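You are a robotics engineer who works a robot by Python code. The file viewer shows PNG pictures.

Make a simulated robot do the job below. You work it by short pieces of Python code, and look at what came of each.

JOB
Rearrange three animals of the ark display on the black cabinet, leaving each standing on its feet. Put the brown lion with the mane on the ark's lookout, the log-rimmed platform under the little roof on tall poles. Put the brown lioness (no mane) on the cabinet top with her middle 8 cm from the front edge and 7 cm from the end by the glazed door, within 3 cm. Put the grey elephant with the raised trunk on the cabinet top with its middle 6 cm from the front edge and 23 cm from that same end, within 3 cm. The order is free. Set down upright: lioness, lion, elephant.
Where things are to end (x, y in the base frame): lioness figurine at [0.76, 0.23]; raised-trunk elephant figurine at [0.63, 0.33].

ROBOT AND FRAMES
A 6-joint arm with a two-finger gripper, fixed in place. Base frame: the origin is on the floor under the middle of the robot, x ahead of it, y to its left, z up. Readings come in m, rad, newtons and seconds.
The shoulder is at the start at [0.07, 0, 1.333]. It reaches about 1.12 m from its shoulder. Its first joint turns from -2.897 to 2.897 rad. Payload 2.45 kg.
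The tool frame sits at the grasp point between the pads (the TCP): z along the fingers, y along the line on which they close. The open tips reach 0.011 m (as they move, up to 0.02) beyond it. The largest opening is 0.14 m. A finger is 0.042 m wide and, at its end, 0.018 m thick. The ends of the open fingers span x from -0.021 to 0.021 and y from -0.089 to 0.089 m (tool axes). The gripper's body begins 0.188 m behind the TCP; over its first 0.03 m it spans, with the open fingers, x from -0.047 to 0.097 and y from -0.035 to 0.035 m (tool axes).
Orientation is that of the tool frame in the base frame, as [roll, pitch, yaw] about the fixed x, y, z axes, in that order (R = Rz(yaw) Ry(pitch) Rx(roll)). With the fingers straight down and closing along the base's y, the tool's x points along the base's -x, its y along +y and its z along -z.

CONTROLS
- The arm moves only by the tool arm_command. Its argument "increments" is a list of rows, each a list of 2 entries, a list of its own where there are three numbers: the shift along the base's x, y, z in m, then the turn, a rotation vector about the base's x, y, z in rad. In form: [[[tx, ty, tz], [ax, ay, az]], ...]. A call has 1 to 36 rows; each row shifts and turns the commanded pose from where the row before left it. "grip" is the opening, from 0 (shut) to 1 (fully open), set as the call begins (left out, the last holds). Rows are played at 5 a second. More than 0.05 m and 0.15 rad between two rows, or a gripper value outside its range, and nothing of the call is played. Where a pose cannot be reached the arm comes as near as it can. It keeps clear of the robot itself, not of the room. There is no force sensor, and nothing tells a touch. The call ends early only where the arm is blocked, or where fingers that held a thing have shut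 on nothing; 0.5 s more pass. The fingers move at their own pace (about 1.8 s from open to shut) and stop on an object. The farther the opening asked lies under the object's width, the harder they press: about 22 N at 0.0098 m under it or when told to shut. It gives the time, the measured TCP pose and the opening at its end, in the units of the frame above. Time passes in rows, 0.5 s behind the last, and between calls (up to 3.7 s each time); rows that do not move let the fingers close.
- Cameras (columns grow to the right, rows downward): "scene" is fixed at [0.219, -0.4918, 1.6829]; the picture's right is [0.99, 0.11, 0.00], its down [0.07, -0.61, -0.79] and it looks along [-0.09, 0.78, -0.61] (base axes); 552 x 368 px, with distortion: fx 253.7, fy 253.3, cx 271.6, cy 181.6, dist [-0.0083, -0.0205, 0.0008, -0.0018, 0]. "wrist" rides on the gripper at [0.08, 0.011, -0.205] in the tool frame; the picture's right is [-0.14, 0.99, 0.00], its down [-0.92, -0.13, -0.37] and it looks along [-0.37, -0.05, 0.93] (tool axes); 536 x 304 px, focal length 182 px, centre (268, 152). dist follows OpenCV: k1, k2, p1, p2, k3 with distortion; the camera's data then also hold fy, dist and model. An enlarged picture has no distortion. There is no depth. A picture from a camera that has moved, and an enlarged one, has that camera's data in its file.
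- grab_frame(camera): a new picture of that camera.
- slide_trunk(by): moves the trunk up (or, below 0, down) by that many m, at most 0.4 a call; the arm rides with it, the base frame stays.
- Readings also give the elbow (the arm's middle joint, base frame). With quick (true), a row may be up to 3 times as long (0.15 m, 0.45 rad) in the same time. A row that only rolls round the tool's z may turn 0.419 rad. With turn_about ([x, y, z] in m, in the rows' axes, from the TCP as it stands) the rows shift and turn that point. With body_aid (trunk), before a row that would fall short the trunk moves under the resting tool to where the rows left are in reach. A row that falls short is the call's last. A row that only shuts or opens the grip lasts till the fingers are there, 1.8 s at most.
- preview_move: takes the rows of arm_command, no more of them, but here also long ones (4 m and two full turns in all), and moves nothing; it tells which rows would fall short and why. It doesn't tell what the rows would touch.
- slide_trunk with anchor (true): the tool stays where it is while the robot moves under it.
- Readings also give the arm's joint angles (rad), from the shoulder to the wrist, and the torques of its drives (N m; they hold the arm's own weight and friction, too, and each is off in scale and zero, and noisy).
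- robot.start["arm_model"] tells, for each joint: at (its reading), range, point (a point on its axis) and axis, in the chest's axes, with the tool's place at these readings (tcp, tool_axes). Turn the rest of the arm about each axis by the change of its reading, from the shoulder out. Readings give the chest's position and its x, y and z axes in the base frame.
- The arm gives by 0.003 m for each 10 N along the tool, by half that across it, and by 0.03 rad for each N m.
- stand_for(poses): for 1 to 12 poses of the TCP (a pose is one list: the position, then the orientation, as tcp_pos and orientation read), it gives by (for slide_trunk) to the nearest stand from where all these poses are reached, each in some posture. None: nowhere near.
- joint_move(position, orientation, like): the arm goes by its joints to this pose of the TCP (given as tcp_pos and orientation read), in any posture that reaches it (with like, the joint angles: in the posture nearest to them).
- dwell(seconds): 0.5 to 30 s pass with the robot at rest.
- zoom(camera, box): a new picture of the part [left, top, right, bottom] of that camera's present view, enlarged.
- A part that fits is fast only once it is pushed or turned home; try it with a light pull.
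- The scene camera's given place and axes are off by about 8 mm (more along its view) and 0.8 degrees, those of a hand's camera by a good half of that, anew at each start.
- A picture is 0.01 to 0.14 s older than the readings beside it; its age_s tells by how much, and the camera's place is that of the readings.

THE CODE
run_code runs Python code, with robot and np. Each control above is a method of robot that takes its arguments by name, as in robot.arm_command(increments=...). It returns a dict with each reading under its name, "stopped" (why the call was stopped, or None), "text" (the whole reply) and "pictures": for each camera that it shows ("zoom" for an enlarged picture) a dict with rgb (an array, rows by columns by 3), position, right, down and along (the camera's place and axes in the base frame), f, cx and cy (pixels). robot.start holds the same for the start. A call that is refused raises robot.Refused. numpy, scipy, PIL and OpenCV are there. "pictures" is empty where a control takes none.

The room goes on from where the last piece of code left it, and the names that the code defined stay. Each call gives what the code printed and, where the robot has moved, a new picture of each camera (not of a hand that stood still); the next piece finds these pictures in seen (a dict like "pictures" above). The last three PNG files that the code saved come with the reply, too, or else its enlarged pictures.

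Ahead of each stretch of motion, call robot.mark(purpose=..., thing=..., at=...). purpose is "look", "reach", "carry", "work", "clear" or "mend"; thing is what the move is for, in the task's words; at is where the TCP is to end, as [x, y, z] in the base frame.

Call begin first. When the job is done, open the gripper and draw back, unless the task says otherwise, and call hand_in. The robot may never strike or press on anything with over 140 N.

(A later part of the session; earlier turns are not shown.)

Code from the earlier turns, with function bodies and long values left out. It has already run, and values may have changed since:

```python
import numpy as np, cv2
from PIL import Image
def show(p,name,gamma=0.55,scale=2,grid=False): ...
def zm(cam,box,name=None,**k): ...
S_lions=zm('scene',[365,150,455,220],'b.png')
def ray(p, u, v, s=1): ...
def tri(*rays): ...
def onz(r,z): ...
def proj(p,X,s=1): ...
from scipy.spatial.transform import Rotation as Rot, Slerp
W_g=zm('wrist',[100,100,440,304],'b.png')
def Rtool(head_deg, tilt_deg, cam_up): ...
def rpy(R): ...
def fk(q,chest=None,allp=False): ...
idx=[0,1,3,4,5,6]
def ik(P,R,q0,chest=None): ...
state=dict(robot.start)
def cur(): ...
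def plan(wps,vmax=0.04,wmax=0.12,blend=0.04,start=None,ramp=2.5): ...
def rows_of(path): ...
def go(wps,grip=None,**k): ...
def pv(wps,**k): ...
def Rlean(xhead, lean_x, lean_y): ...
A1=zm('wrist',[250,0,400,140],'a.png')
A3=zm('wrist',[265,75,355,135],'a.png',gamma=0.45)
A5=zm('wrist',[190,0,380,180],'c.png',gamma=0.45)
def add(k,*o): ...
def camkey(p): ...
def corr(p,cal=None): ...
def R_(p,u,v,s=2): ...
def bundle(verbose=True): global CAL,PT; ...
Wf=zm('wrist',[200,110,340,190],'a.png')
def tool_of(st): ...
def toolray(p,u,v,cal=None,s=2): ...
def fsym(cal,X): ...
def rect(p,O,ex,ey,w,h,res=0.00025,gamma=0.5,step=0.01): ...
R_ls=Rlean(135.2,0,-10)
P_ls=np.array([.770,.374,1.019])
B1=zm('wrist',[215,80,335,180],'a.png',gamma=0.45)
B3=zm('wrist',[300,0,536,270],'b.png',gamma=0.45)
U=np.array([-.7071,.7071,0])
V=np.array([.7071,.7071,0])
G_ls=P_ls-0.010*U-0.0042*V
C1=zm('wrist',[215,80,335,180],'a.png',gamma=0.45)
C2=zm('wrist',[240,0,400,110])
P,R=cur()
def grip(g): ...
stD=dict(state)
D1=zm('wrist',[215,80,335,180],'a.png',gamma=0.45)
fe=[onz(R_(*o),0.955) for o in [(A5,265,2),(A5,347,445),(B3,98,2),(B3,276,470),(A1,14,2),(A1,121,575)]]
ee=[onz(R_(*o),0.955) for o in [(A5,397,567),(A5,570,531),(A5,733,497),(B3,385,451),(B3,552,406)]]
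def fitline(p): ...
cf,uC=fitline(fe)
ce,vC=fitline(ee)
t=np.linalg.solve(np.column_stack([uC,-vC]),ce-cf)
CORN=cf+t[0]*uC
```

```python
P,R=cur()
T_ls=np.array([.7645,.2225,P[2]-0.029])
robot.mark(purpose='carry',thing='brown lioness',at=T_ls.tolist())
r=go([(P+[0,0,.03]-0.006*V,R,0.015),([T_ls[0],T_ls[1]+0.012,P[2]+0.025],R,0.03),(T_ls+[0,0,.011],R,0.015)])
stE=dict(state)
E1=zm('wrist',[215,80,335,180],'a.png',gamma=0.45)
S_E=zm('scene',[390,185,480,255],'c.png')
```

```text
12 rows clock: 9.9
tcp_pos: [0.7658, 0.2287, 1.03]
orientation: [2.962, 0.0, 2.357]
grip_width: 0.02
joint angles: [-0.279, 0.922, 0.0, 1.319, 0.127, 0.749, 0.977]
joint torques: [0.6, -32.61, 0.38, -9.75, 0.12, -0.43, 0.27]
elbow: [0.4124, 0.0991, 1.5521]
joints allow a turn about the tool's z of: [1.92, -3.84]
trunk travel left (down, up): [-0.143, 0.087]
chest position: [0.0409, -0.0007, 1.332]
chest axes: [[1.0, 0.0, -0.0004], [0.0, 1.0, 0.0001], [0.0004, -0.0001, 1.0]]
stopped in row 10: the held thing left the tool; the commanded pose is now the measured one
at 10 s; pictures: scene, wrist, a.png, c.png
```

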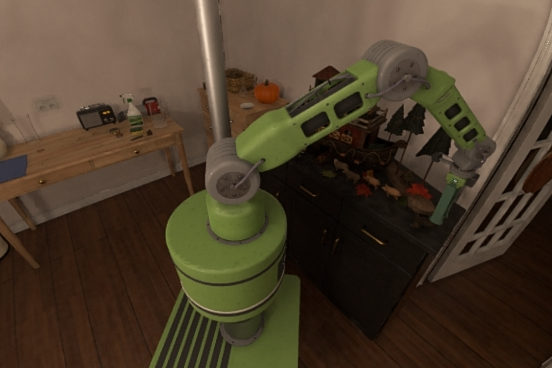

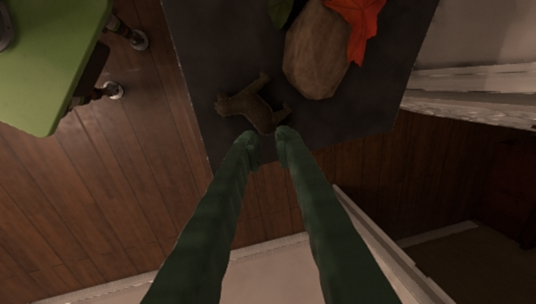

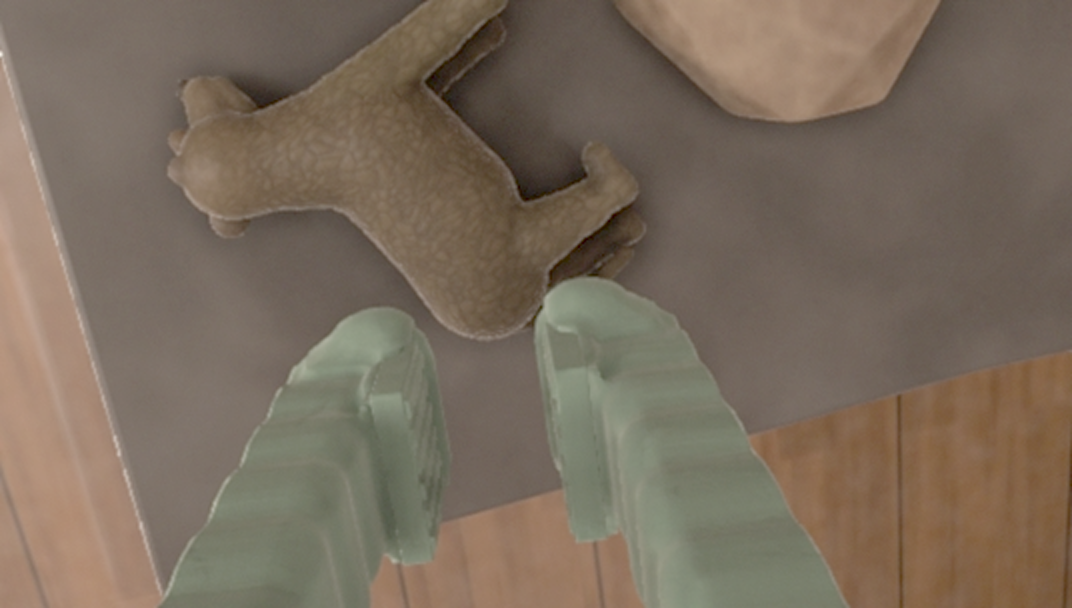

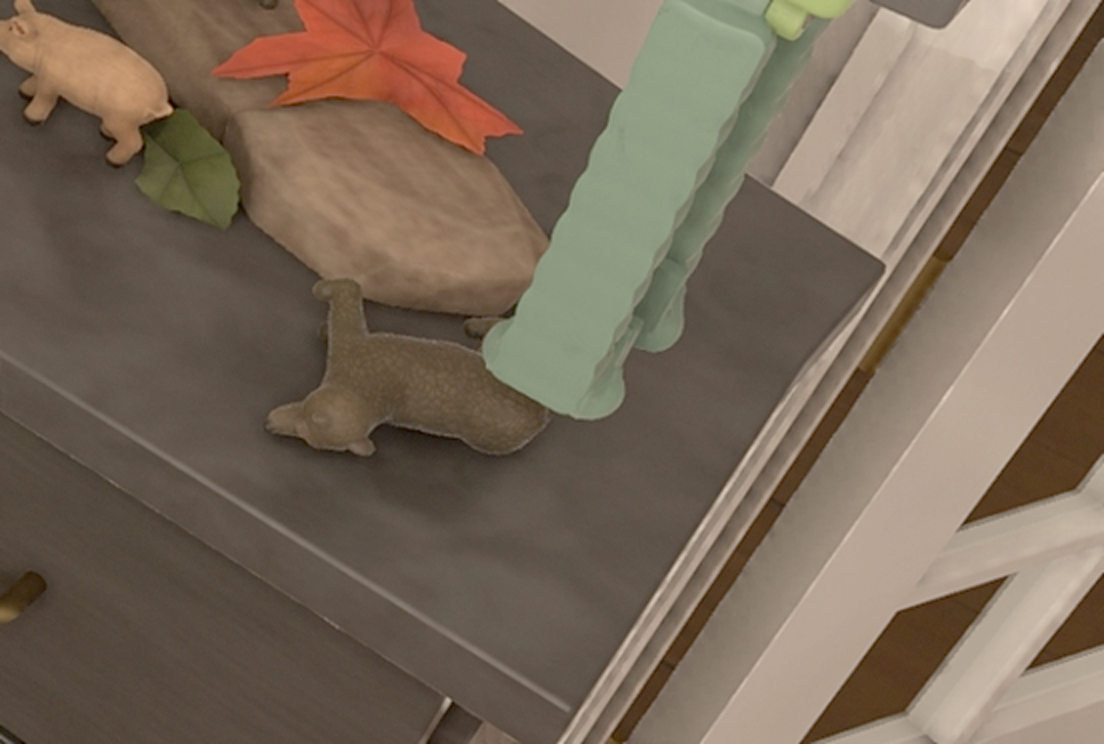

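```python
E2=zm('wrist',[190,55,320,145],'a.png',gamma=0.45)
S_E2=zm('scene',[400,200,460,240])
for k,o in dict(nose=[(E1,183,86),(S_E,268,425)],earR=[(E1,176,170),(S_E,322,420)],earL=[(E1,228,230),(S_E,364,450)],toeRR=[(E1,594,148),(S_E,470,326)]).items():
    print(k,tri(*[R_(*a) for a in o]))
c=onz(R_(E1,430,190),0.972);print(c)
Image.fromarray(np.hstack([rect(E2,[.73,.26,.973],[1,0,0],[0,1,0],.07,.07),rect(S_E2,[.73,.26,.973],[1,0,0],[0,1,0],.07,.07)])).save('b.png')
for p,w,a,b in [(W_g,.14,(361,239),(714,194)),(Wf,.064,(320,490),(752,432)),(C1,.047,(368,570),(640,532)),(D1,.033,(403,566),(603,535)),(E1,.02,(432,560),(575,540))]:
    pts=[]
    for uv in (a,b):
        o,d=toolray(p,*uv);pts.append(o+d*(-0.0175-o[0])/d[0])
    print(w,pts)
E3=zm('wrist',[232,118,308,178],'c.png',gamma=0.6)
```

```text
nose (array([0.6819, 0.2417, 0.9625]), [0.0008754395692732275, 0.0008754395692729762])
earR (array([0.6905, 0.2277, 0.9812]), [0.0009476002320400073, 0.0009476002320400413])
earL (array([0.7063, 0.2219, 0.9735]), [0.0014244647225249963, 0.0014244647225249403])
toeRR (array([0.7636, 0.286 , 0.9801]), [0.0009957807770418837, 0.0009957807770419299])
[0.7405 0.2555 0.972 ]
0.14 [array([-0.0175, -0.066 , -0.0267]), array([-0.0175,  0.0657, -0.0261])]
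0.064 [array([-0.0175, -0.0319, -0.0225]), array([-0.0175,  0.0326, -0.0213])]
0.047 [array([-0.0175, -0.0253, -0.0224]), array([-0.0175,  0.0256, -0.0209])]
0.033 [array([-0.0175, -0.0187, -0.0226]), array([-0.0175,  0.0188, -0.0203])]
0.02 [array([-0.0175, -0.0133, -0.0217]), array([-0.0175,  0.0135, -0.0209])]
at 10 s; pictures: a.png, b.png, c.png
```

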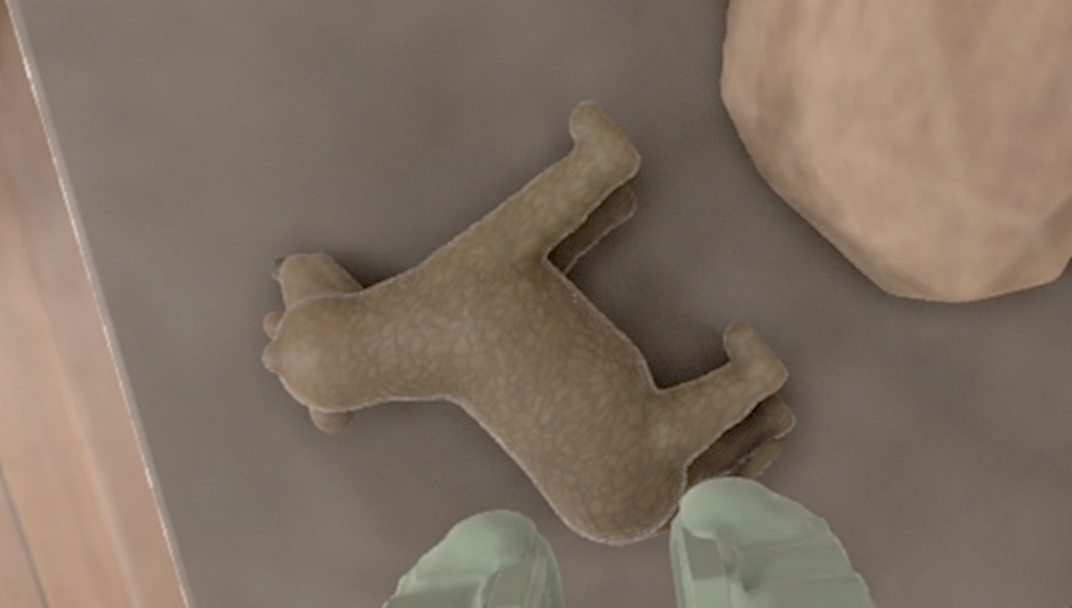

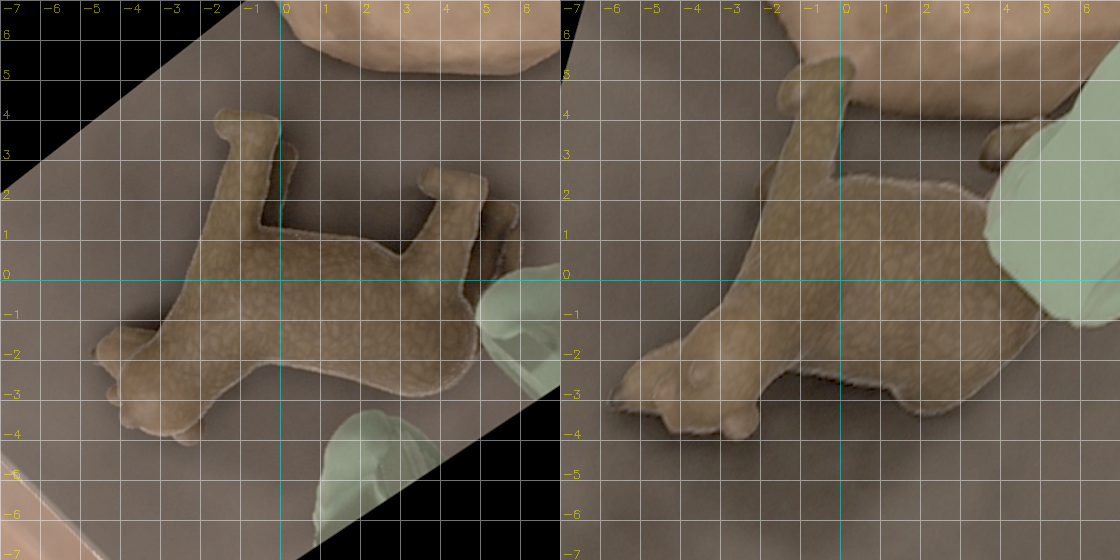

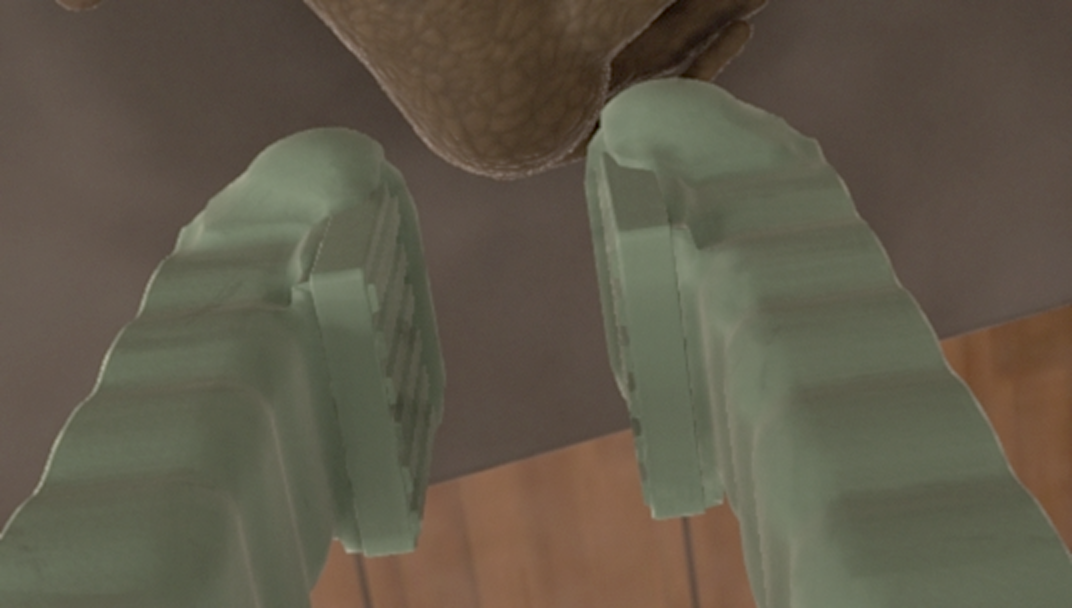

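```python
for uv in [(325,175),(672,125)]:
    o,d=toolray(E3,*uv);print('capsule end',o+d*(0.012-o[0])/d[0])
for a,b in [((363,269),(415,552)),((618,235),(652,518))]:
    o,d1=toolray(E3,*a);_,d2=toolray(E3,*b)
    t=-2*o[0]/(d1[0]/d1[2]+d2[0]/d2[2]);print('pad top',o+d1*t/d1[2],o+d2*t/d2[2])
G2=np.array([.7456,.262,.977]);R2=Rtool(255,0,True)
def qpath(path,q=None):
    q=np.array(state['joint angles']) if q is None else q;out=[]
    for P,R in path:
        q,e=ik(P,R,q,state['chest position']);out.append(np.r_[q[idx],e])
    return np.array(out)
wps=[(G2+[0,0,.06],R2),(G2,R2),(G2+[0,0,.04],R2),([.75,.245,1.04],Rtool(200,5,True)),([.754,.235,1.04],Rtool(140,25,True)),([.756,.231,1.035],Rtool(100,58,True)),([.756,.231,1.01],Rtool(85,90,True)),([.756,.231,.987],None)]
pa=plan(wps);print(len(pa));print(qpath(pa)[::3])
print(robot.preview_move(increments=rows_of(pa[::2]))['text'])
```

```text
capsule end [ 0.012 -0.023  0.03 ]
capsule end [0.012  0.0231 0.0312]
pad top [ 0.0167 -0.0128 -0.0243] [-0.0167 -0.0128 -0.0243]
pad top [ 0.0164  0.0137 -0.0237] [-0.0164  0.0135 -0.0237]
54
[[-0.2809  0.9207  1.3201  0.1277  0.7475  0.9785  0.    ]
 [-0.282   0.9306  1.2953  0.136   0.7824  0.7671  0.    ]
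 [-0.2886  0.9505  1.2466  0.1349  0.8471  0.4201  0.    ]
 [-0.301   0.9715  1.1957  0.1178  0.911   0.0891  0.    ]
 [-0.3186  0.9907  1.1496  0.0891  0.9669 -0.2313  0.    ]
 [-0.3403  1.0046  1.1152  0.0525  1.0086 -0.5454  0.    ]
 [-0.3643  1.0133  1.099   0.0121  1.0279 -0.8509  0.    ]
 [-0.3712  1.0574  1.0962 -0.0011  0.9901 -0.9136  0.    ]
 [-0.3672  1.0512  1.0486 -0.0101  1.0709 -0.6144  0.    ]
 [-0.3578  1.0711  0.9845 -0.0089  1.1486 -0.2673  0.    ]
 [-0.3369  1.1156  0.8786  0.0221  1.259   0.0525  0.    ]
 [-0.2886  1.2327  0.6524  0.1197  1.4536  0.3248  0.    ]
 [-0.2341  1.3469  0.4427  0.2326  1.6087  0.6172  0.    ]
 [-0.1669  1.3834  0.4116  0.3809  1.6374  0.87    0.    ]
 [-0.0652  1.3286  0.6387  0.6318  1.5226  0.9214  0.    ]
 [ 0.0233  1.2851  0.891   0.9029  1.4123  0.8996  0.    ]
 [ 0.0972  1.3516  1.0276  1.2148  1.4334  0.7399  0.    ]
 [ 0.1307  1.5242  1.0099  1.4924  1.5702  0.6006  0.    ]]
every row is in reach
at 10 s; pictures: scene, wrist
```

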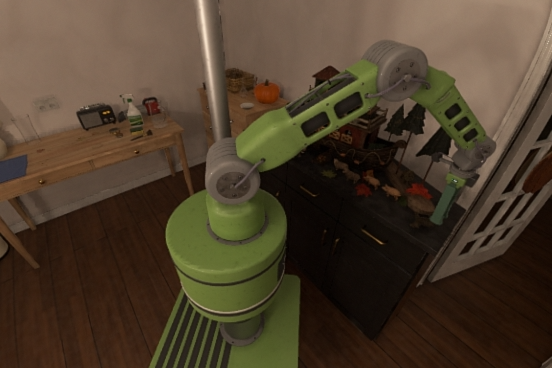

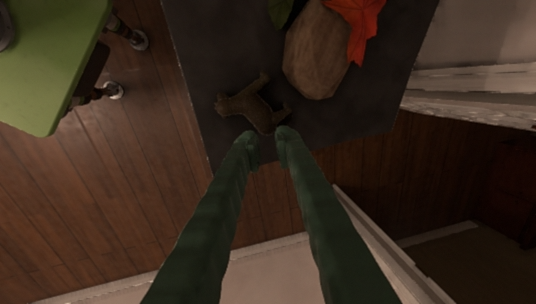

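```python
robot.mark(purpose='mend',thing='brown lioness',at=G2.tolist())
r=go([(G2+[0,0,.062],R2)],grip=0.70,wmax=0.145)
stF=dict(state)
F1=zm('wrist',[200,85,340,185],'a.png',gamma=0.45)
S_F=zm('scene',[390,185,480,255],'c.png')
Image.fromarray(np.hstack([rect(E2,[.73,.26,.973],[1,0,0],[0,1,0],.07,.07),rect(F1,[.73,.26,.973],[1,0,0],[0,1,0],.07,.07)])).save('b.png')
```

```text
17 rows clock: 14.0
tcp_pos: [0.7452, 0.2624, 1.0406]
orientation: [3.141, -0.004, -1.834]
grip_width: 0.0983
joint angles: [-0.37, 1.011, 0.0, 1.093, -0.003, 1.042, -0.937]
joint torques: [1.01, -33.55, -0.14, -8.84, 0.14, -0.13, 0.23]
elbow: [0.419, 0.1365, 1.5204]
joints allow a turn about the tool's z of: [3.84, -1.92]
trunk travel left (down, up): [-0.143, 0.087]
chest position: [0.0404, -0.0008, 1.3321]
chest axes: [[1.0, 0.0, 0.0001], [0.0, 1.0, 0.0002], [-0.0001, -0.0002, 1.0]]
at 14 s; pictures: scene, wrist, a.png, c.png, b.png
```

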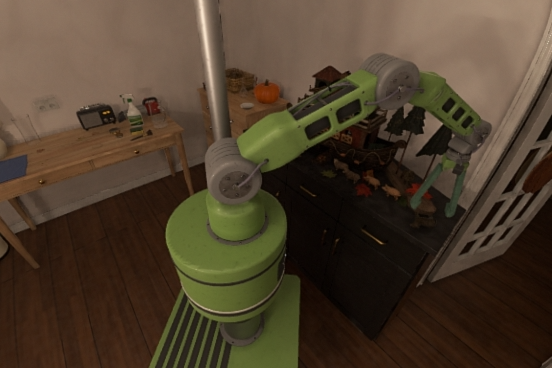

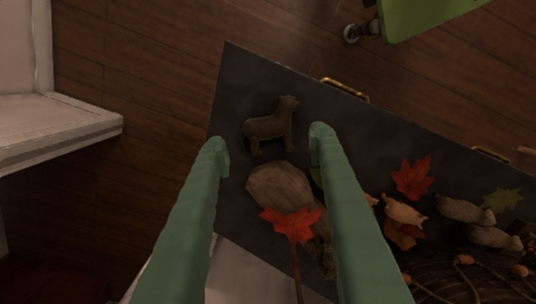

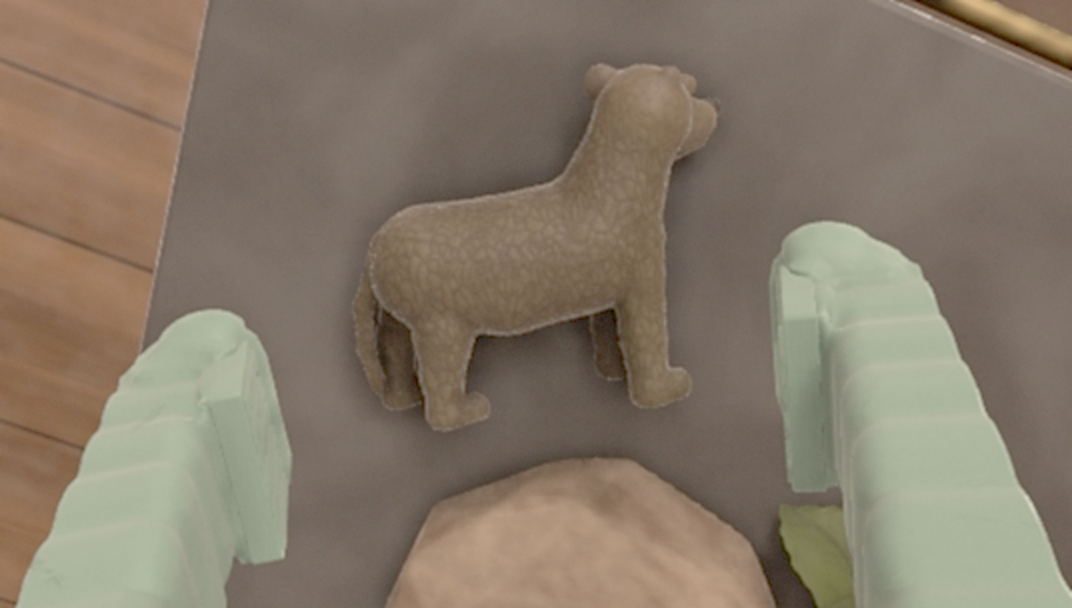

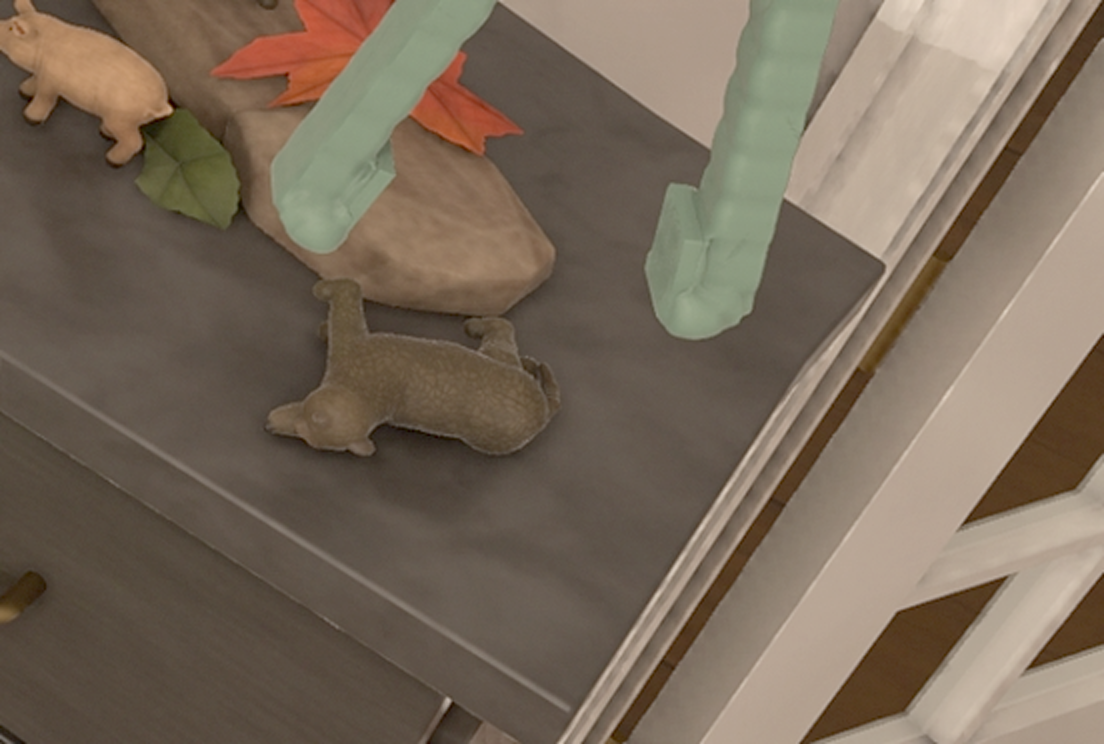

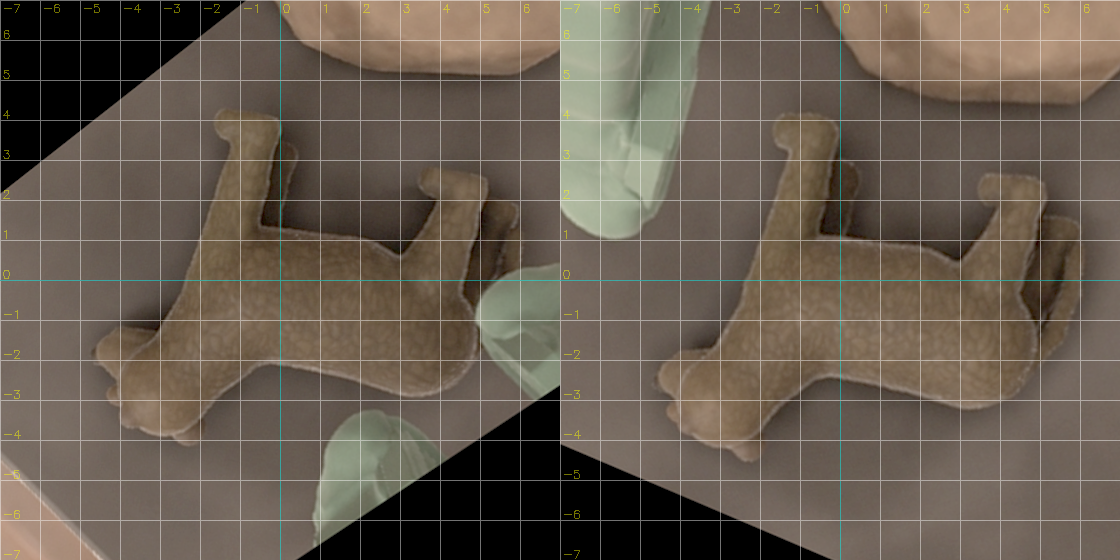

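```python
F2=zm('wrist',[225,90,320,165],'a.png',gamma=0.4)
S_F2=zm('scene',[400,200,460,240],'b.png',gamma=0.45)
F3=zm('wrist',[200,30,480,290],'c.png',gamma=0.45)
```

```text
at 14 s; pictures: a.png, b.png, c.png
```

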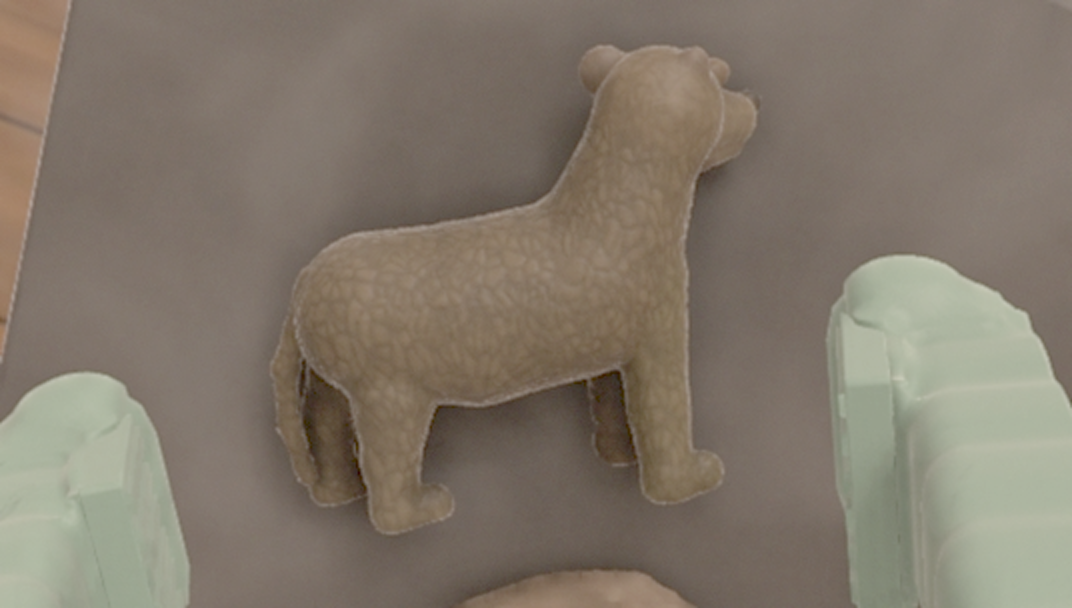

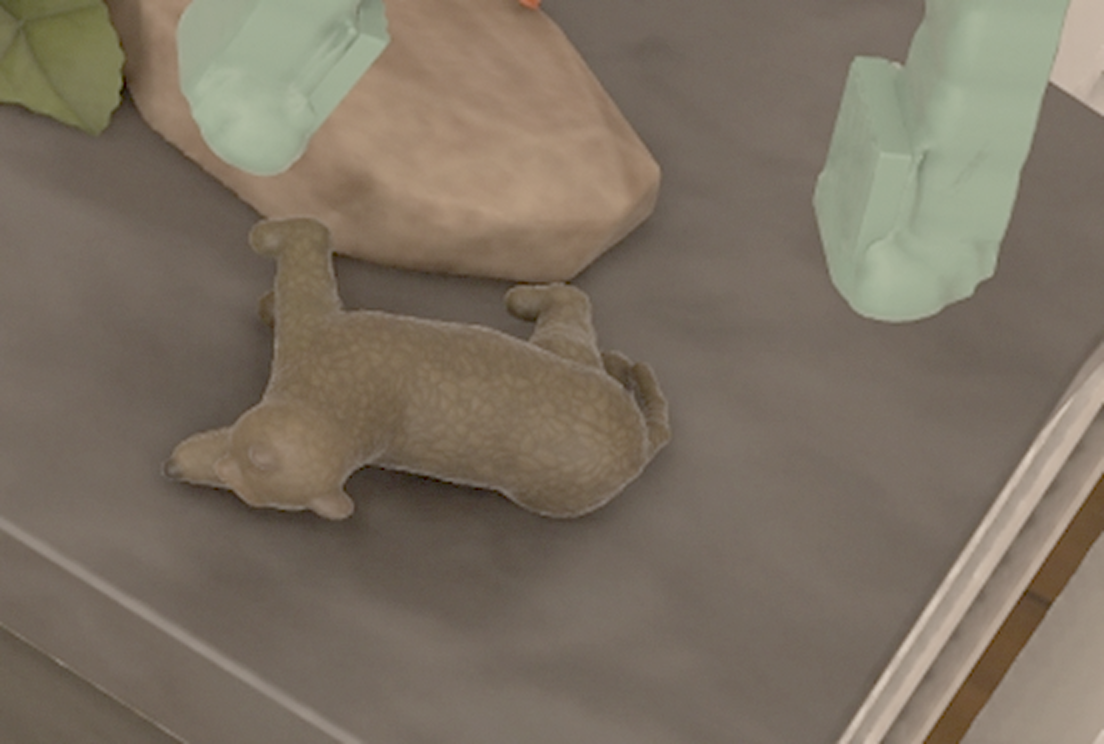

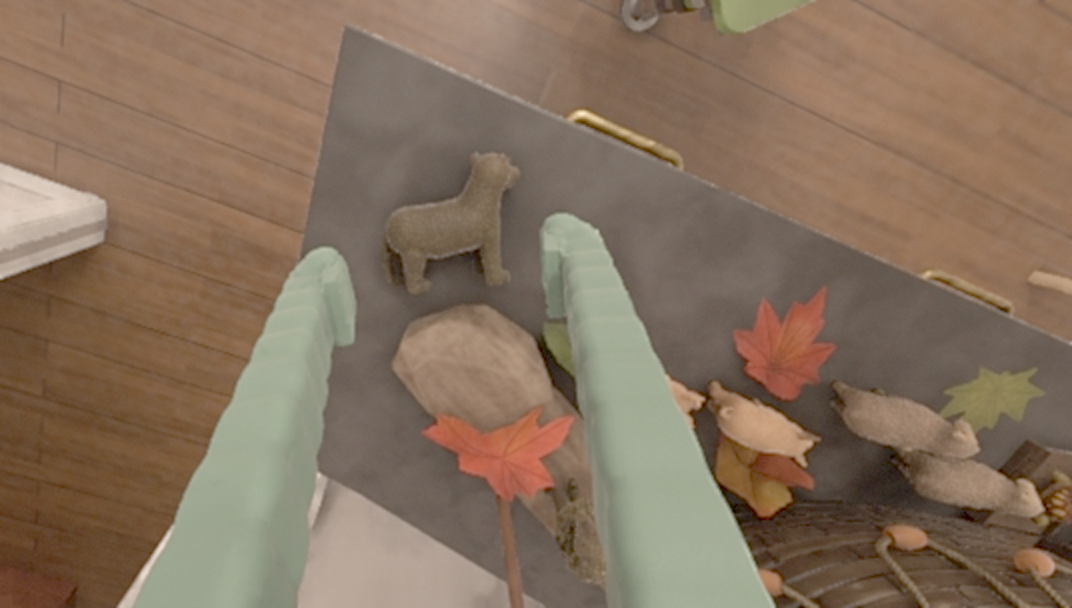

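```python
add('corner',(F3,346,27));add('rleaf_c',(F3,828,286));add('rleaf_a',(F3,764,295));add('leaf_a',(F3,575,416));add('leaf_b',(F3,541,407));add('leaf_c',(F3,422,434),(S_F,525,132))
add('ls_nose',(C1,354,152));add('leaf_b',(C1,382,96));add('leaf_a',(C2,129,405));add('ls_earL',(C1,457,330))
add('ls_earR',(B1,490,192),(C1,488,215),(A3,587,205),(S_lions,655,343))
add('L_toeFR',(E2,587,120),(F2,706,469),(S_F2,266,238))
add('L_toeRR',(E2,741,341),(F2,436,503),(S_F2,523,302))
add('L_earL',(E2,331,412),(F2,601,67),(S_F2,335,503))
add('L_earR',(E2,277,357),(F2,695,60),(S_F2,260,457))
add('L_nose',(E2,283,266),(F2,751,101),(S_F2,172,468))
add('L_heelFR',(E2,627,162),(F2,657,489),(S_F2,317,232))
add('L_heelRR',(E2,773,377),(F2,384,519),(S_F2,576,300))
add('L_heelRL',(E2,781,422),(F2,324,492),(S_F2,617,365))
add('L_heelFL',(E2,623,206),(F2,609,452))
bundle()
```

```text
scene [ 0.002  -0.0029 -0.0072  0.0073  0.0044 -0.0048] wrist [ 0.0016  0.0036  0.0063 -0.0057 -0.0041  0.0015] cost 25.82038245415302
corner [0.7497 0.1233 0.9509] [1.1 1.9 0.8]
pig1nose [0.5507 0.5145 0.9794] [0.3 0.3]
pig2nose [0.6224 0.447  0.9774] [0.3 0.6 0.3]
pig2ear [0.6355 0.4498 0.9954] [0.3 0.3 0.3]
tree2base [0.7119 0.5587 0.9809] [0.1 0.4 0.4]
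tree2top [0.7142 0.5655 1.3761] [0.2 0.2]
tree1top [0.7014 0.7143 1.2711] [0.3 0.3]
bead1 [0.6299 0.5562 1.0398] [0.2 0.2]
bead2 [0.5194 0.5816 1.0205] [0.6 0.6]
bead3 [0.4523 0.6097 1.0401] [0.5 0.5]
beak [0.4589 0.652  1.2354] [0.1 0.1]
pole_r [0.5793 0.7117 1.2517] [0.1 0.1]
platcorner [0.599  0.7048 1.2509] [0.3 0.3]
post [0.6349 0.7139 1.2441] [0.2 0.2]
post_f [0.5297 0.5737 1.2451] [0.5 0.5]
deckcorner [0.5383 0.5558 1.1913] [1.4 1.4]
t3top [0.774  0.4322 1.3458] [0. 0.]
ls_nose [0.7224 0.3918 1.0455] [0.3 0.3 0.4 0.2]
leaf_a [0.709  0.4204 0.9822] [0.7 0.1 0.1 0.9 0.5]
leaf_b [0.7279 0.4015 0.9823] [0.4 0.4 0.2 0.8 0.6]
pig2tail [0.6809 0.3848 0.9884] [0.2 0.9 0.7]
pig1tail [0.6098 0.4525 0.989 ] [0.1 0.1 0.2]
rleaf_a [0.5492 0.3964 0.9538] [0.3 0.1 1.9 1.8]
rleaf_b [0.5749 0.4149 0.9544] [0.4 0.3 0.5]
rleaf_c [0.5075 0.4042 0.9558] [0.9 0.2 0.7]
backcorner [0.9637 0.3669 0.9512] [0.2 0.2]
ls_fl [0.7464 0.3831 0.9819] [0.1 0.1]
lion_rr [0.7267 0.5247 0.9838] [0.1 0.1]
lion_nose [0.7279 0.4414 1.0519] [1.1 1.7 0.7]
ls_earL [0.7489 0.3796 1.059 ] [1.  0.5 0.1 0.6]
t3left [0.7258 0.478  1.1351] [0.6 0.6 1.2]
leaf_c [0.8144 0.3796 0.9958] [0.3 0.4 0.4 0.5]
t3base [0.7723 0.4297 1.029 ] [0.4 0.4]
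ls_earR [0.7433 0.3967 1.0579] [0.4 0.3 0.9 0.3]
L_toeFR [0.7175 0.2978 0.9751] [0. 0. 0.]
L_toeRR [0.7681 0.2836 0.9752] [0.2 0.3 0.1]
L_earL [0.7087 0.2215 0.9695] [0.5 0.2 0.5]
L_earR [0.6934 0.2263 0.9762] [0.5 0.2 0.5]
L_nose [0.685  0.2396 0.9576] [0.2 0.3 0. ]
L_heelFR [0.7273 0.2963 0.9793] [0.5 0.1 0.6]
L_heelRR [0.7775 0.2816 0.9788] [0.3 0.4 0.2]
L_heelRL [0.7894 0.2761 0.9653] [0.3 0.4 0.4]
L_heelFL [0.7339 0.2905 0.9659] [0.2 0.2]
at 14 s; pictures: none, as the robot has not moved
```

```python
P,R=tool_of(stF);print(P,fk(stF['joint angles'],stF['chest position'])[0],R.T@(F1['position']-P))
for k,o in dict(near=[(S_F2,879,153),(F1,241,398)],far=[(S_F2,855,57),(F1,286,558)],nearL=[(S_F2,388,40),(F1,783,319)]).items():
    X,e=tri(*[R_(*a) for a in o]);print(k,R.T@(X-P),e)
ims=[]
for x in (0.012,):
    Image.fromarray(rect(S_F,P+x*R[:,0],-R[:,1],-R[:,2],.1,.05,res=0.0002)).save('a.png')
im=show(S_F2,'b.png',gamma=.45)
q=corr(S_F2)
for sy in(-1,1):
    for zc in (0.0076,):
        X=P+R@np.array([.012,sy*(.049+.009),zc]);c=proj(q,X,2);rr=.009*2*q['f']/((X-q['position'])@q['along'])
        cv2.circle(im,tuple(int(v) for v in c),int(rr),(255,0,0),1)
Image.fromarray(im).save('b.png')
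im=show(F1,'c.png',gamma=.45);q=corr(F1)
for sy in(-1,1):
  for sx in (-1,1):
        X=P+R@np.array([sx*.012,sy*(.049+.009),.0076]);c=proj(q,X,2);rr=.009*2*q['f']/((X-q['position'])@q['along'])
        cv2.circle(im,tuple(int(v) for v in c),int(rr),(255,0,0),1)
Image.fromarray(im).save('c.png')
```

```text
[0.7452 0.2624 1.0406] [0.7452 0.26   1.0384] [ 0.0823  0.0103 -0.2042]
near [ 0.0165 -0.0453 -0.0276] [0.00011491340223988169, 0.00011491340223985045]
far [-0.0142 -0.0447 -0.028 ] [0.00014744547216416802, 0.00014744547216398343]
nearL [ 0.0179  0.045  -0.0285] [0.00030014952894792457, 0.00030014952894797525]
at 14 s; pictures: a.png, b.png, c.png
```

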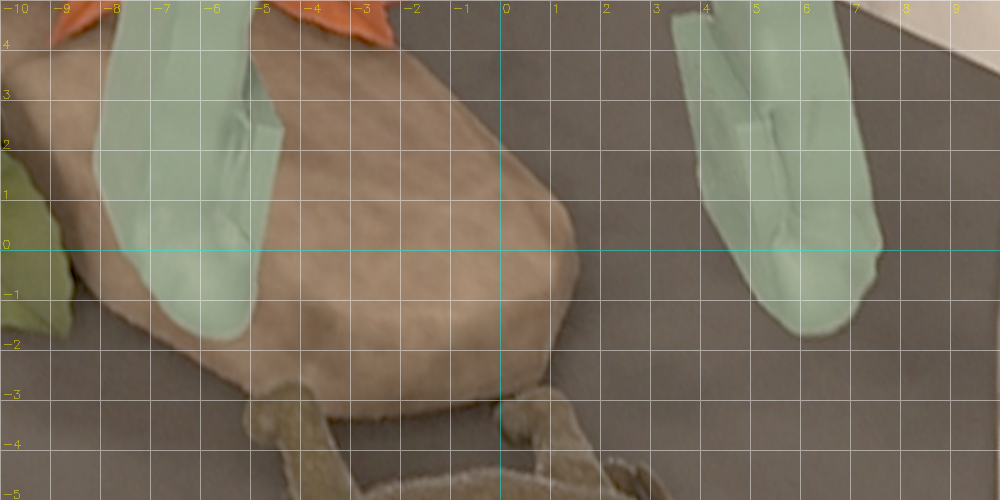

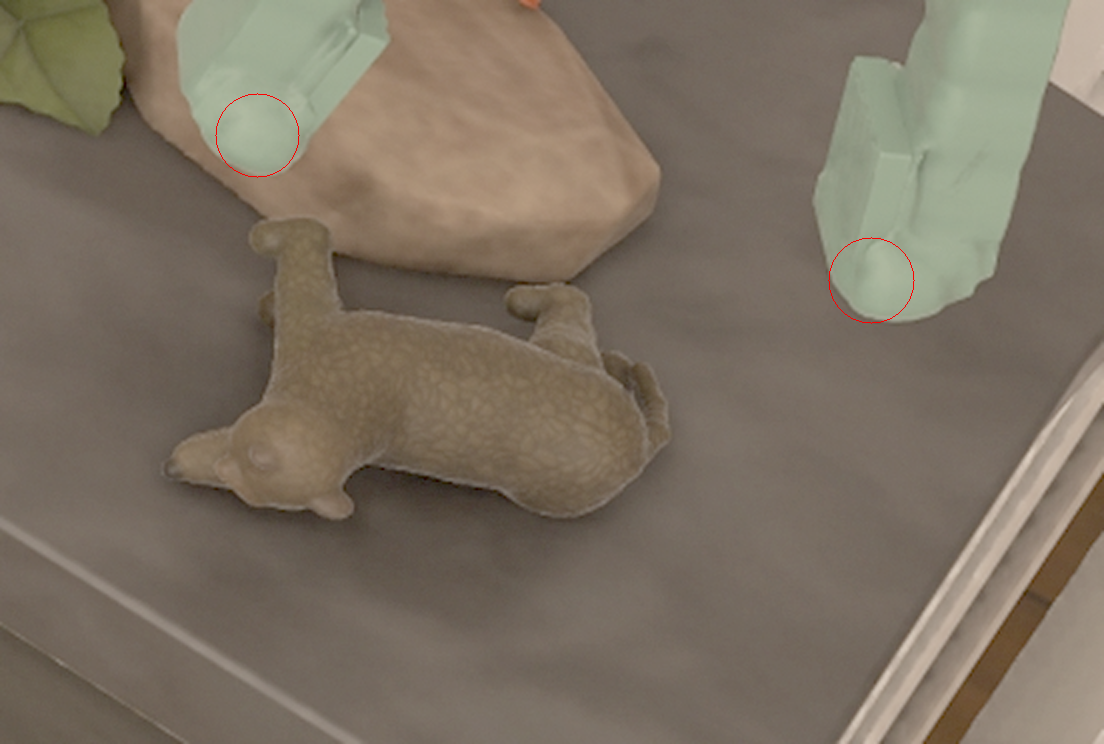

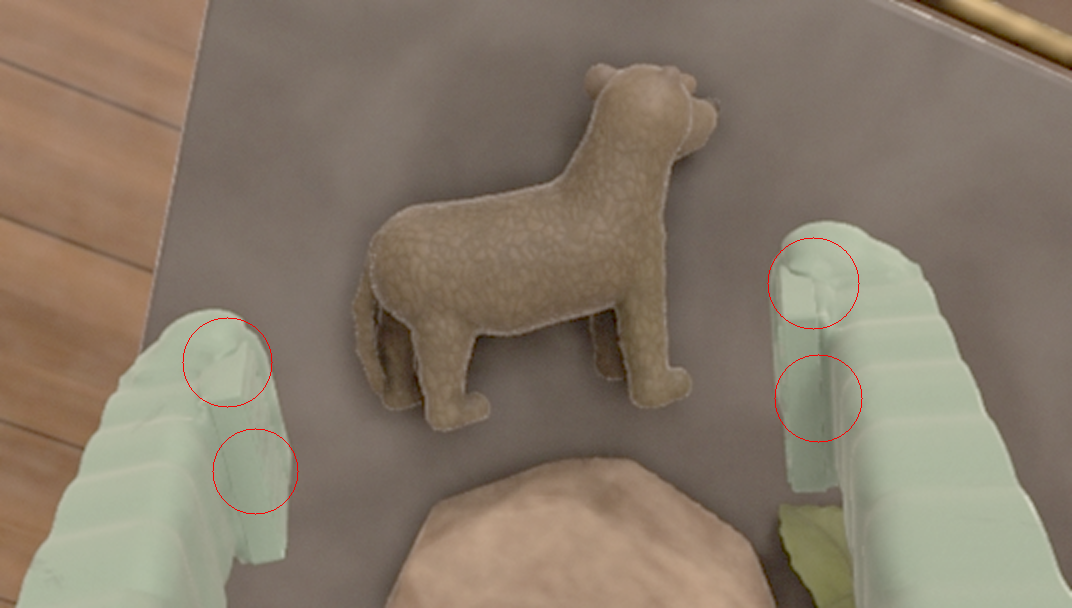

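```python
ZT=0.951
so=np.array([PT[k] for k in ('L_toeFR','L_toeRR','L_heelFR','L_heelRR','L_heelRL','L_heelFL')]);cs=so.mean(0)
bL=np.linalg.svd(so-cs)[2][2];bL*=-np.sign(bL[1]);print('up',bL,(so-cs)@bL)
for k in ('nose','earL','earR'): print(k,(PT['L_'+k]-cs)@bL,PT['ls_'+k][2]-PT['ls_fl'][2])
for k,o in dict(tailend=[(F2,308,476),(S_F2,641,372),(E2,770,450)],tailmid=[(F2,285,395),(S_F2,658,415)],tailmid2=[(F2,285,370),(S_F2,659,432)],armpit=[(F2,622,366),(E2,547,259),(S_F2,343,311)],groin=[(F2,436,406),(E2,657,390)]).items():
    print(k,tri(*[R_(*a) for a in o]))
# standing feet
for k,uv in dict(toeFL=(606,511),heelFL=(630,520),toeRL=(750,580),heelRL=(783,594),toeRR=(738,550),toeFR=(607,484)).items(): print(k,onz(R_(S_lions,*uv),0.982))
A_=np.array([PT['ls_nose'],PT['ls_earL'],PT['ls_earR'],onz(R_(S_lions,630,520),.982),onz(R_(S_lions,783,594),.982),onz(R_(S_lions,738,550),.982),onz(R_(S_lions,607,484),.982)])
B_=np.array([PT['L_'+k] for k in('nose','earL','earR','heelFL','heelRL','toeRR','toeFR')])
rot,err=Rot.align_vectors(B_-B_.mean(0),A_-A_.mean(0));M=rot.as_matrix();print(err,M[:,2],'fwd',M@U,'right',M@V)
tr=lambda X:M@(np.array(X)-A_.mean(0))+B_.mean(0)
print('old TCP',tr(stD['tcp_pos']))
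print('torso centre',tri(R_(F2,500,310),R_(E2,565,400),R_(S_F2,450,400)))
print(M.T@(tri(R_(F2,500,310),R_(E2,565,400),R_(S_F2,450,400))[0]-B_.mean(0))+A_.mean(0))
```

```text
up [-0.2589 -0.9408  0.2187] [-0.0001  0.0002 -0.0004  0.0003 -0.0005  0.0004]
nose 0.059237028503312694 0.06364684483549654
earL 0.07266719648924773 0.07715714691332876
earR 0.07364563212691898 0.07601666763707482
tailend (array([0.7899, 0.2699, 0.9699]), [0.0007674386709710068, 0.00029672134300636095, 0.0005252119229612195])
tailmid (array([0.786 , 0.2533, 0.9728]), [4.522678196471977e-05, 4.522678196482703e-05])
tailmid2 (array([0.7843, 0.2488, 0.9722]), [0.0004212119394084847, 0.00042121193940844535])
armpit (array([0.7251, 0.2722, 0.9779]), [0.0006636999319512661, 0.0006694803450758668, 0.0004365308825468416])
groin (array([0.7594, 0.2651, 0.9778]), [0.0002643825961192815, 0.0002643825961188893])
toeFL [0.7462 0.3835 0.982 ]
heelFL [0.754  0.3789 0.982 ]
toeRL [0.7888 0.3472 0.982 ]
heelRL [0.7986 0.3403 0.982 ]
toeRR [0.7908 0.3652 0.982 ]
toeFR [0.7523 0.4011 0.982 ]
0.005777857269342951 [-0.278  -0.9527  0.1226] fwd [-0.9588  0.283   0.0256] right [0.0591 0.1104 0.9921]
old TCP [0.7432 0.2436 0.972 ]
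torso centre (array([0.7434, 0.2531, 0.9729]), [0.001836151290707653, 0.0024107910464972408, 0.0008619306931511215])
[0.7733 0.3693 1.0178]
at 14 s; pictures: none, as the robot has not moved
```

```python
G2=np.array([.748,.260,.973])
Image.fromarray(np.hstack([rect(p,G2,R2[:,1],R2[:,0],.06,.06,res=0.0002) for p in (F1,E2)])).save('a.png')
```

```text
at 14 s; pictures: a.png
```

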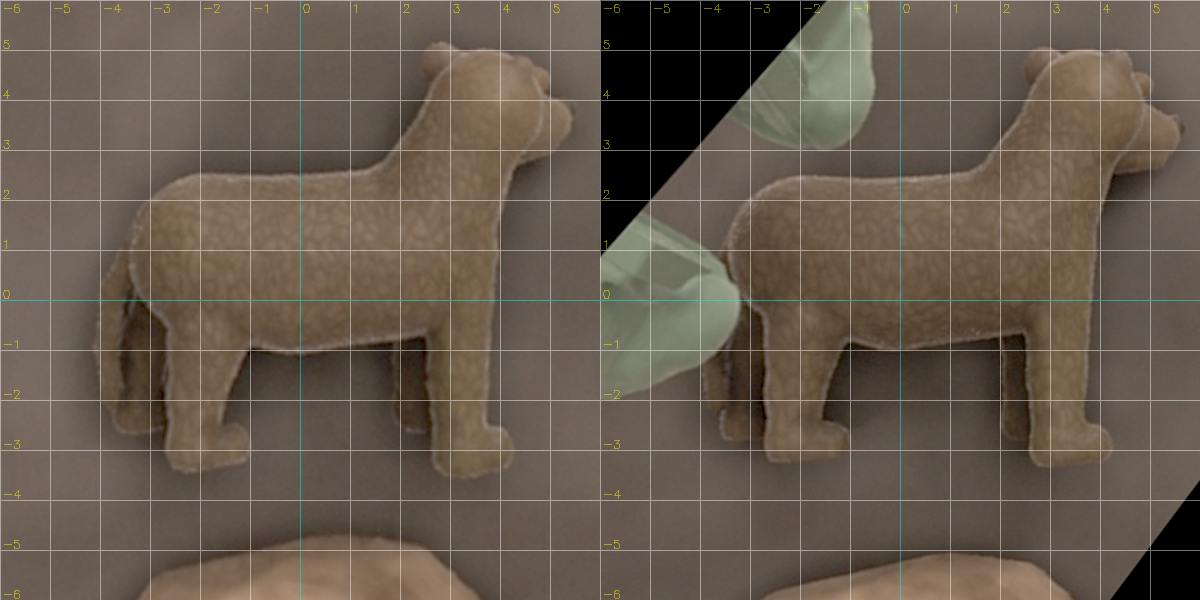

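```python
G2=np.array([.7483,.2608,.9715])
robot.mark(purpose='mend',thing='brown lioness',at=G2.tolist())
r=go([(G2,R2)],vmax=0.018)
stG=dict(state)
G1=zm('wrist',[200,85,340,185],'a.png',gamma=0.45)
S_G=zm('scene',[400,200,460,240],'b.png',gamma=0.45)
```

```text
7 rows clock: 15.7
tcp_pos: [0.7475, 0.2605, 0.9701]
orientation: [-3.141, 0.004, -1.834]
grip_width: 0.0983
joint angles: [-0.367, 1.107, 0.0, 1.093, 0.005, 0.939, -0.944]
joint torques: [1.61, -34.21, 0.29, -8.81, -0.02, -0.07, 0.28]
elbow: [0.4334, 0.14, 1.4859]
joints allow a turn about the tool's z of: [3.84, -1.92]
trunk travel left (down, up): [-0.143, 0.087]
chest position: [0.0407, -0.0004, 1.3321]
chest axes: [[1.0, 0.0, -0.0002], [0.0, 1.0, -0.0002], [0.0002, 0.0002, 1.0]]
at 16 s; pictures: scene, wrist, a.png, b.png
```

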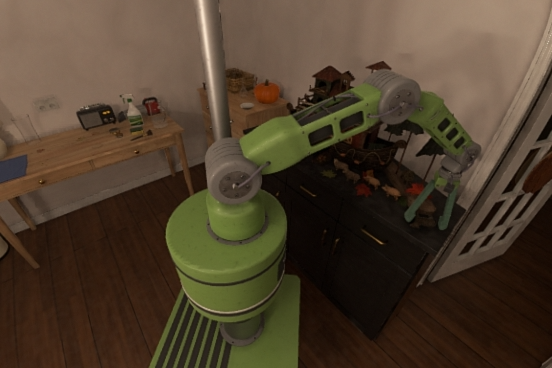

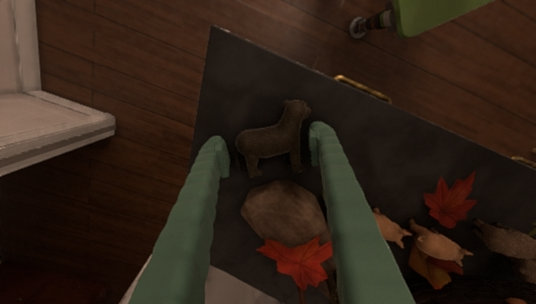

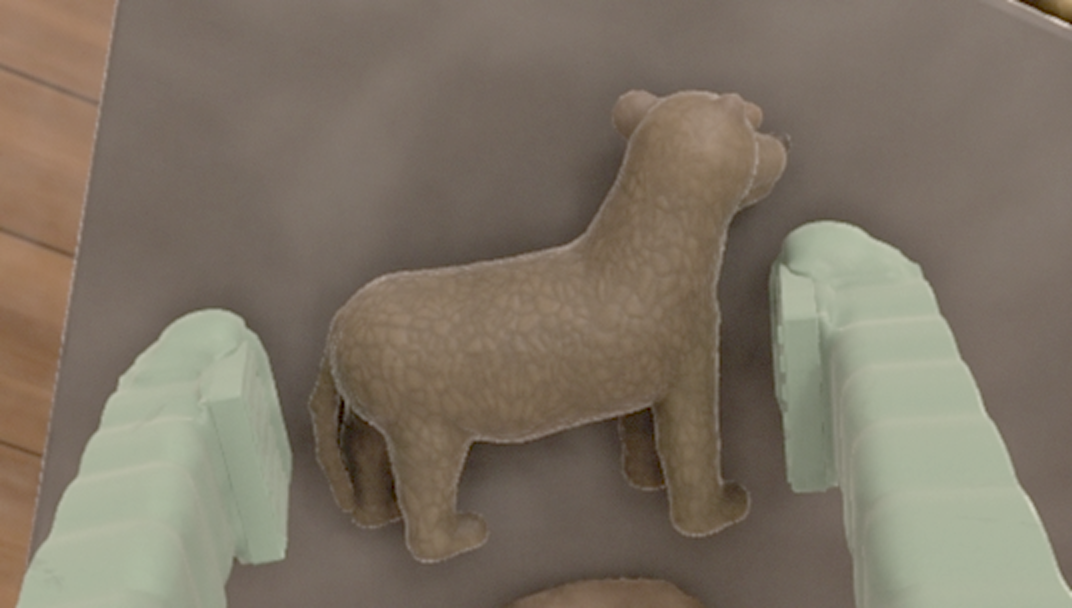

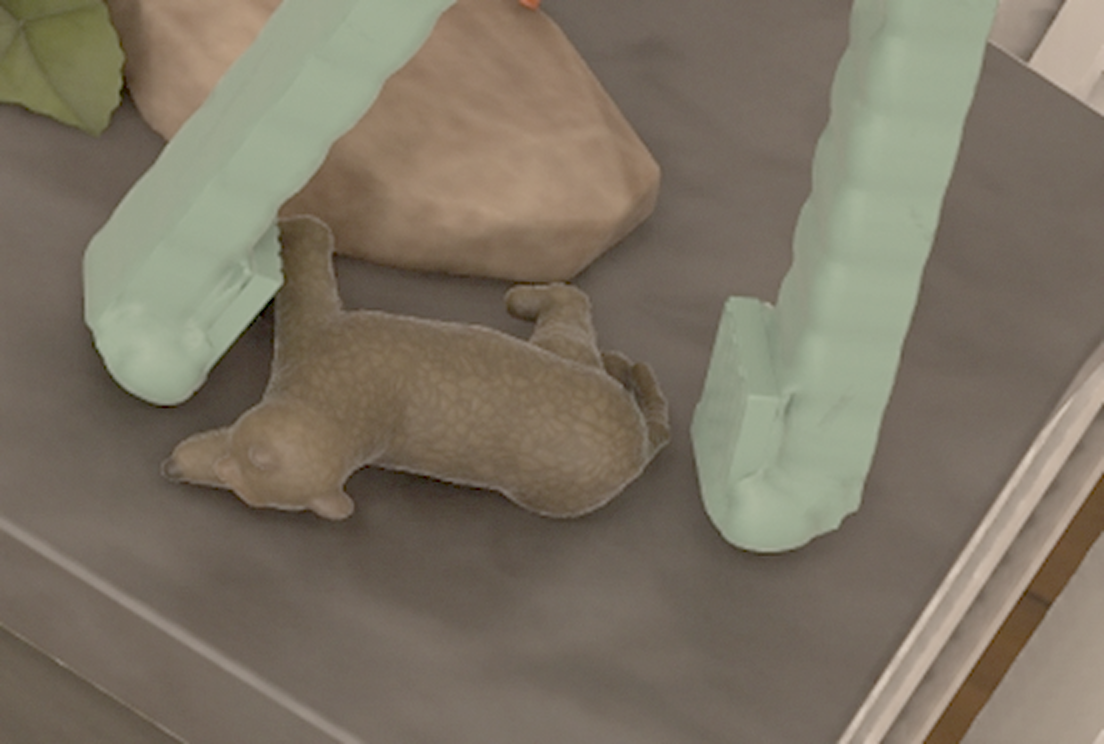

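```python
r=grip(0.072/0.14)
stH=dict(state)
H1=zm('wrist',[200,85,340,185],'a.png',gamma=0.45)
S_H=zm('scene',[400,200,460,240],'b.png',gamma=0.45)
```

```text
clock: 16.8
tcp_pos: [0.7474, 0.2603, 0.9704]
orientation: [-3.141, 0.004, -1.834]
grip_width: 0.0825
joint angles: [-0.367, 1.105, 0.0, 1.093, 0.005, 0.941, -0.944]
joint torques: [1.58, -33.02, -0.03, -9.42, 0.06, -0.06, 0.21]
elbow: [0.4337, 0.1394, 1.481]
joints allow a turn about the tool's z of: [3.84, -1.92]
trunk travel left (down, up): [-0.143, 0.087]
chest position: [0.0405, -0.0006, 1.3321]
chest axes: [[1.0, 0.0, 0.0], [0.0, 1.0, 0.0], [0.0, 0.0, 1.0]]
at 17 s; pictures: scene, wrist, a.png, b.png
```

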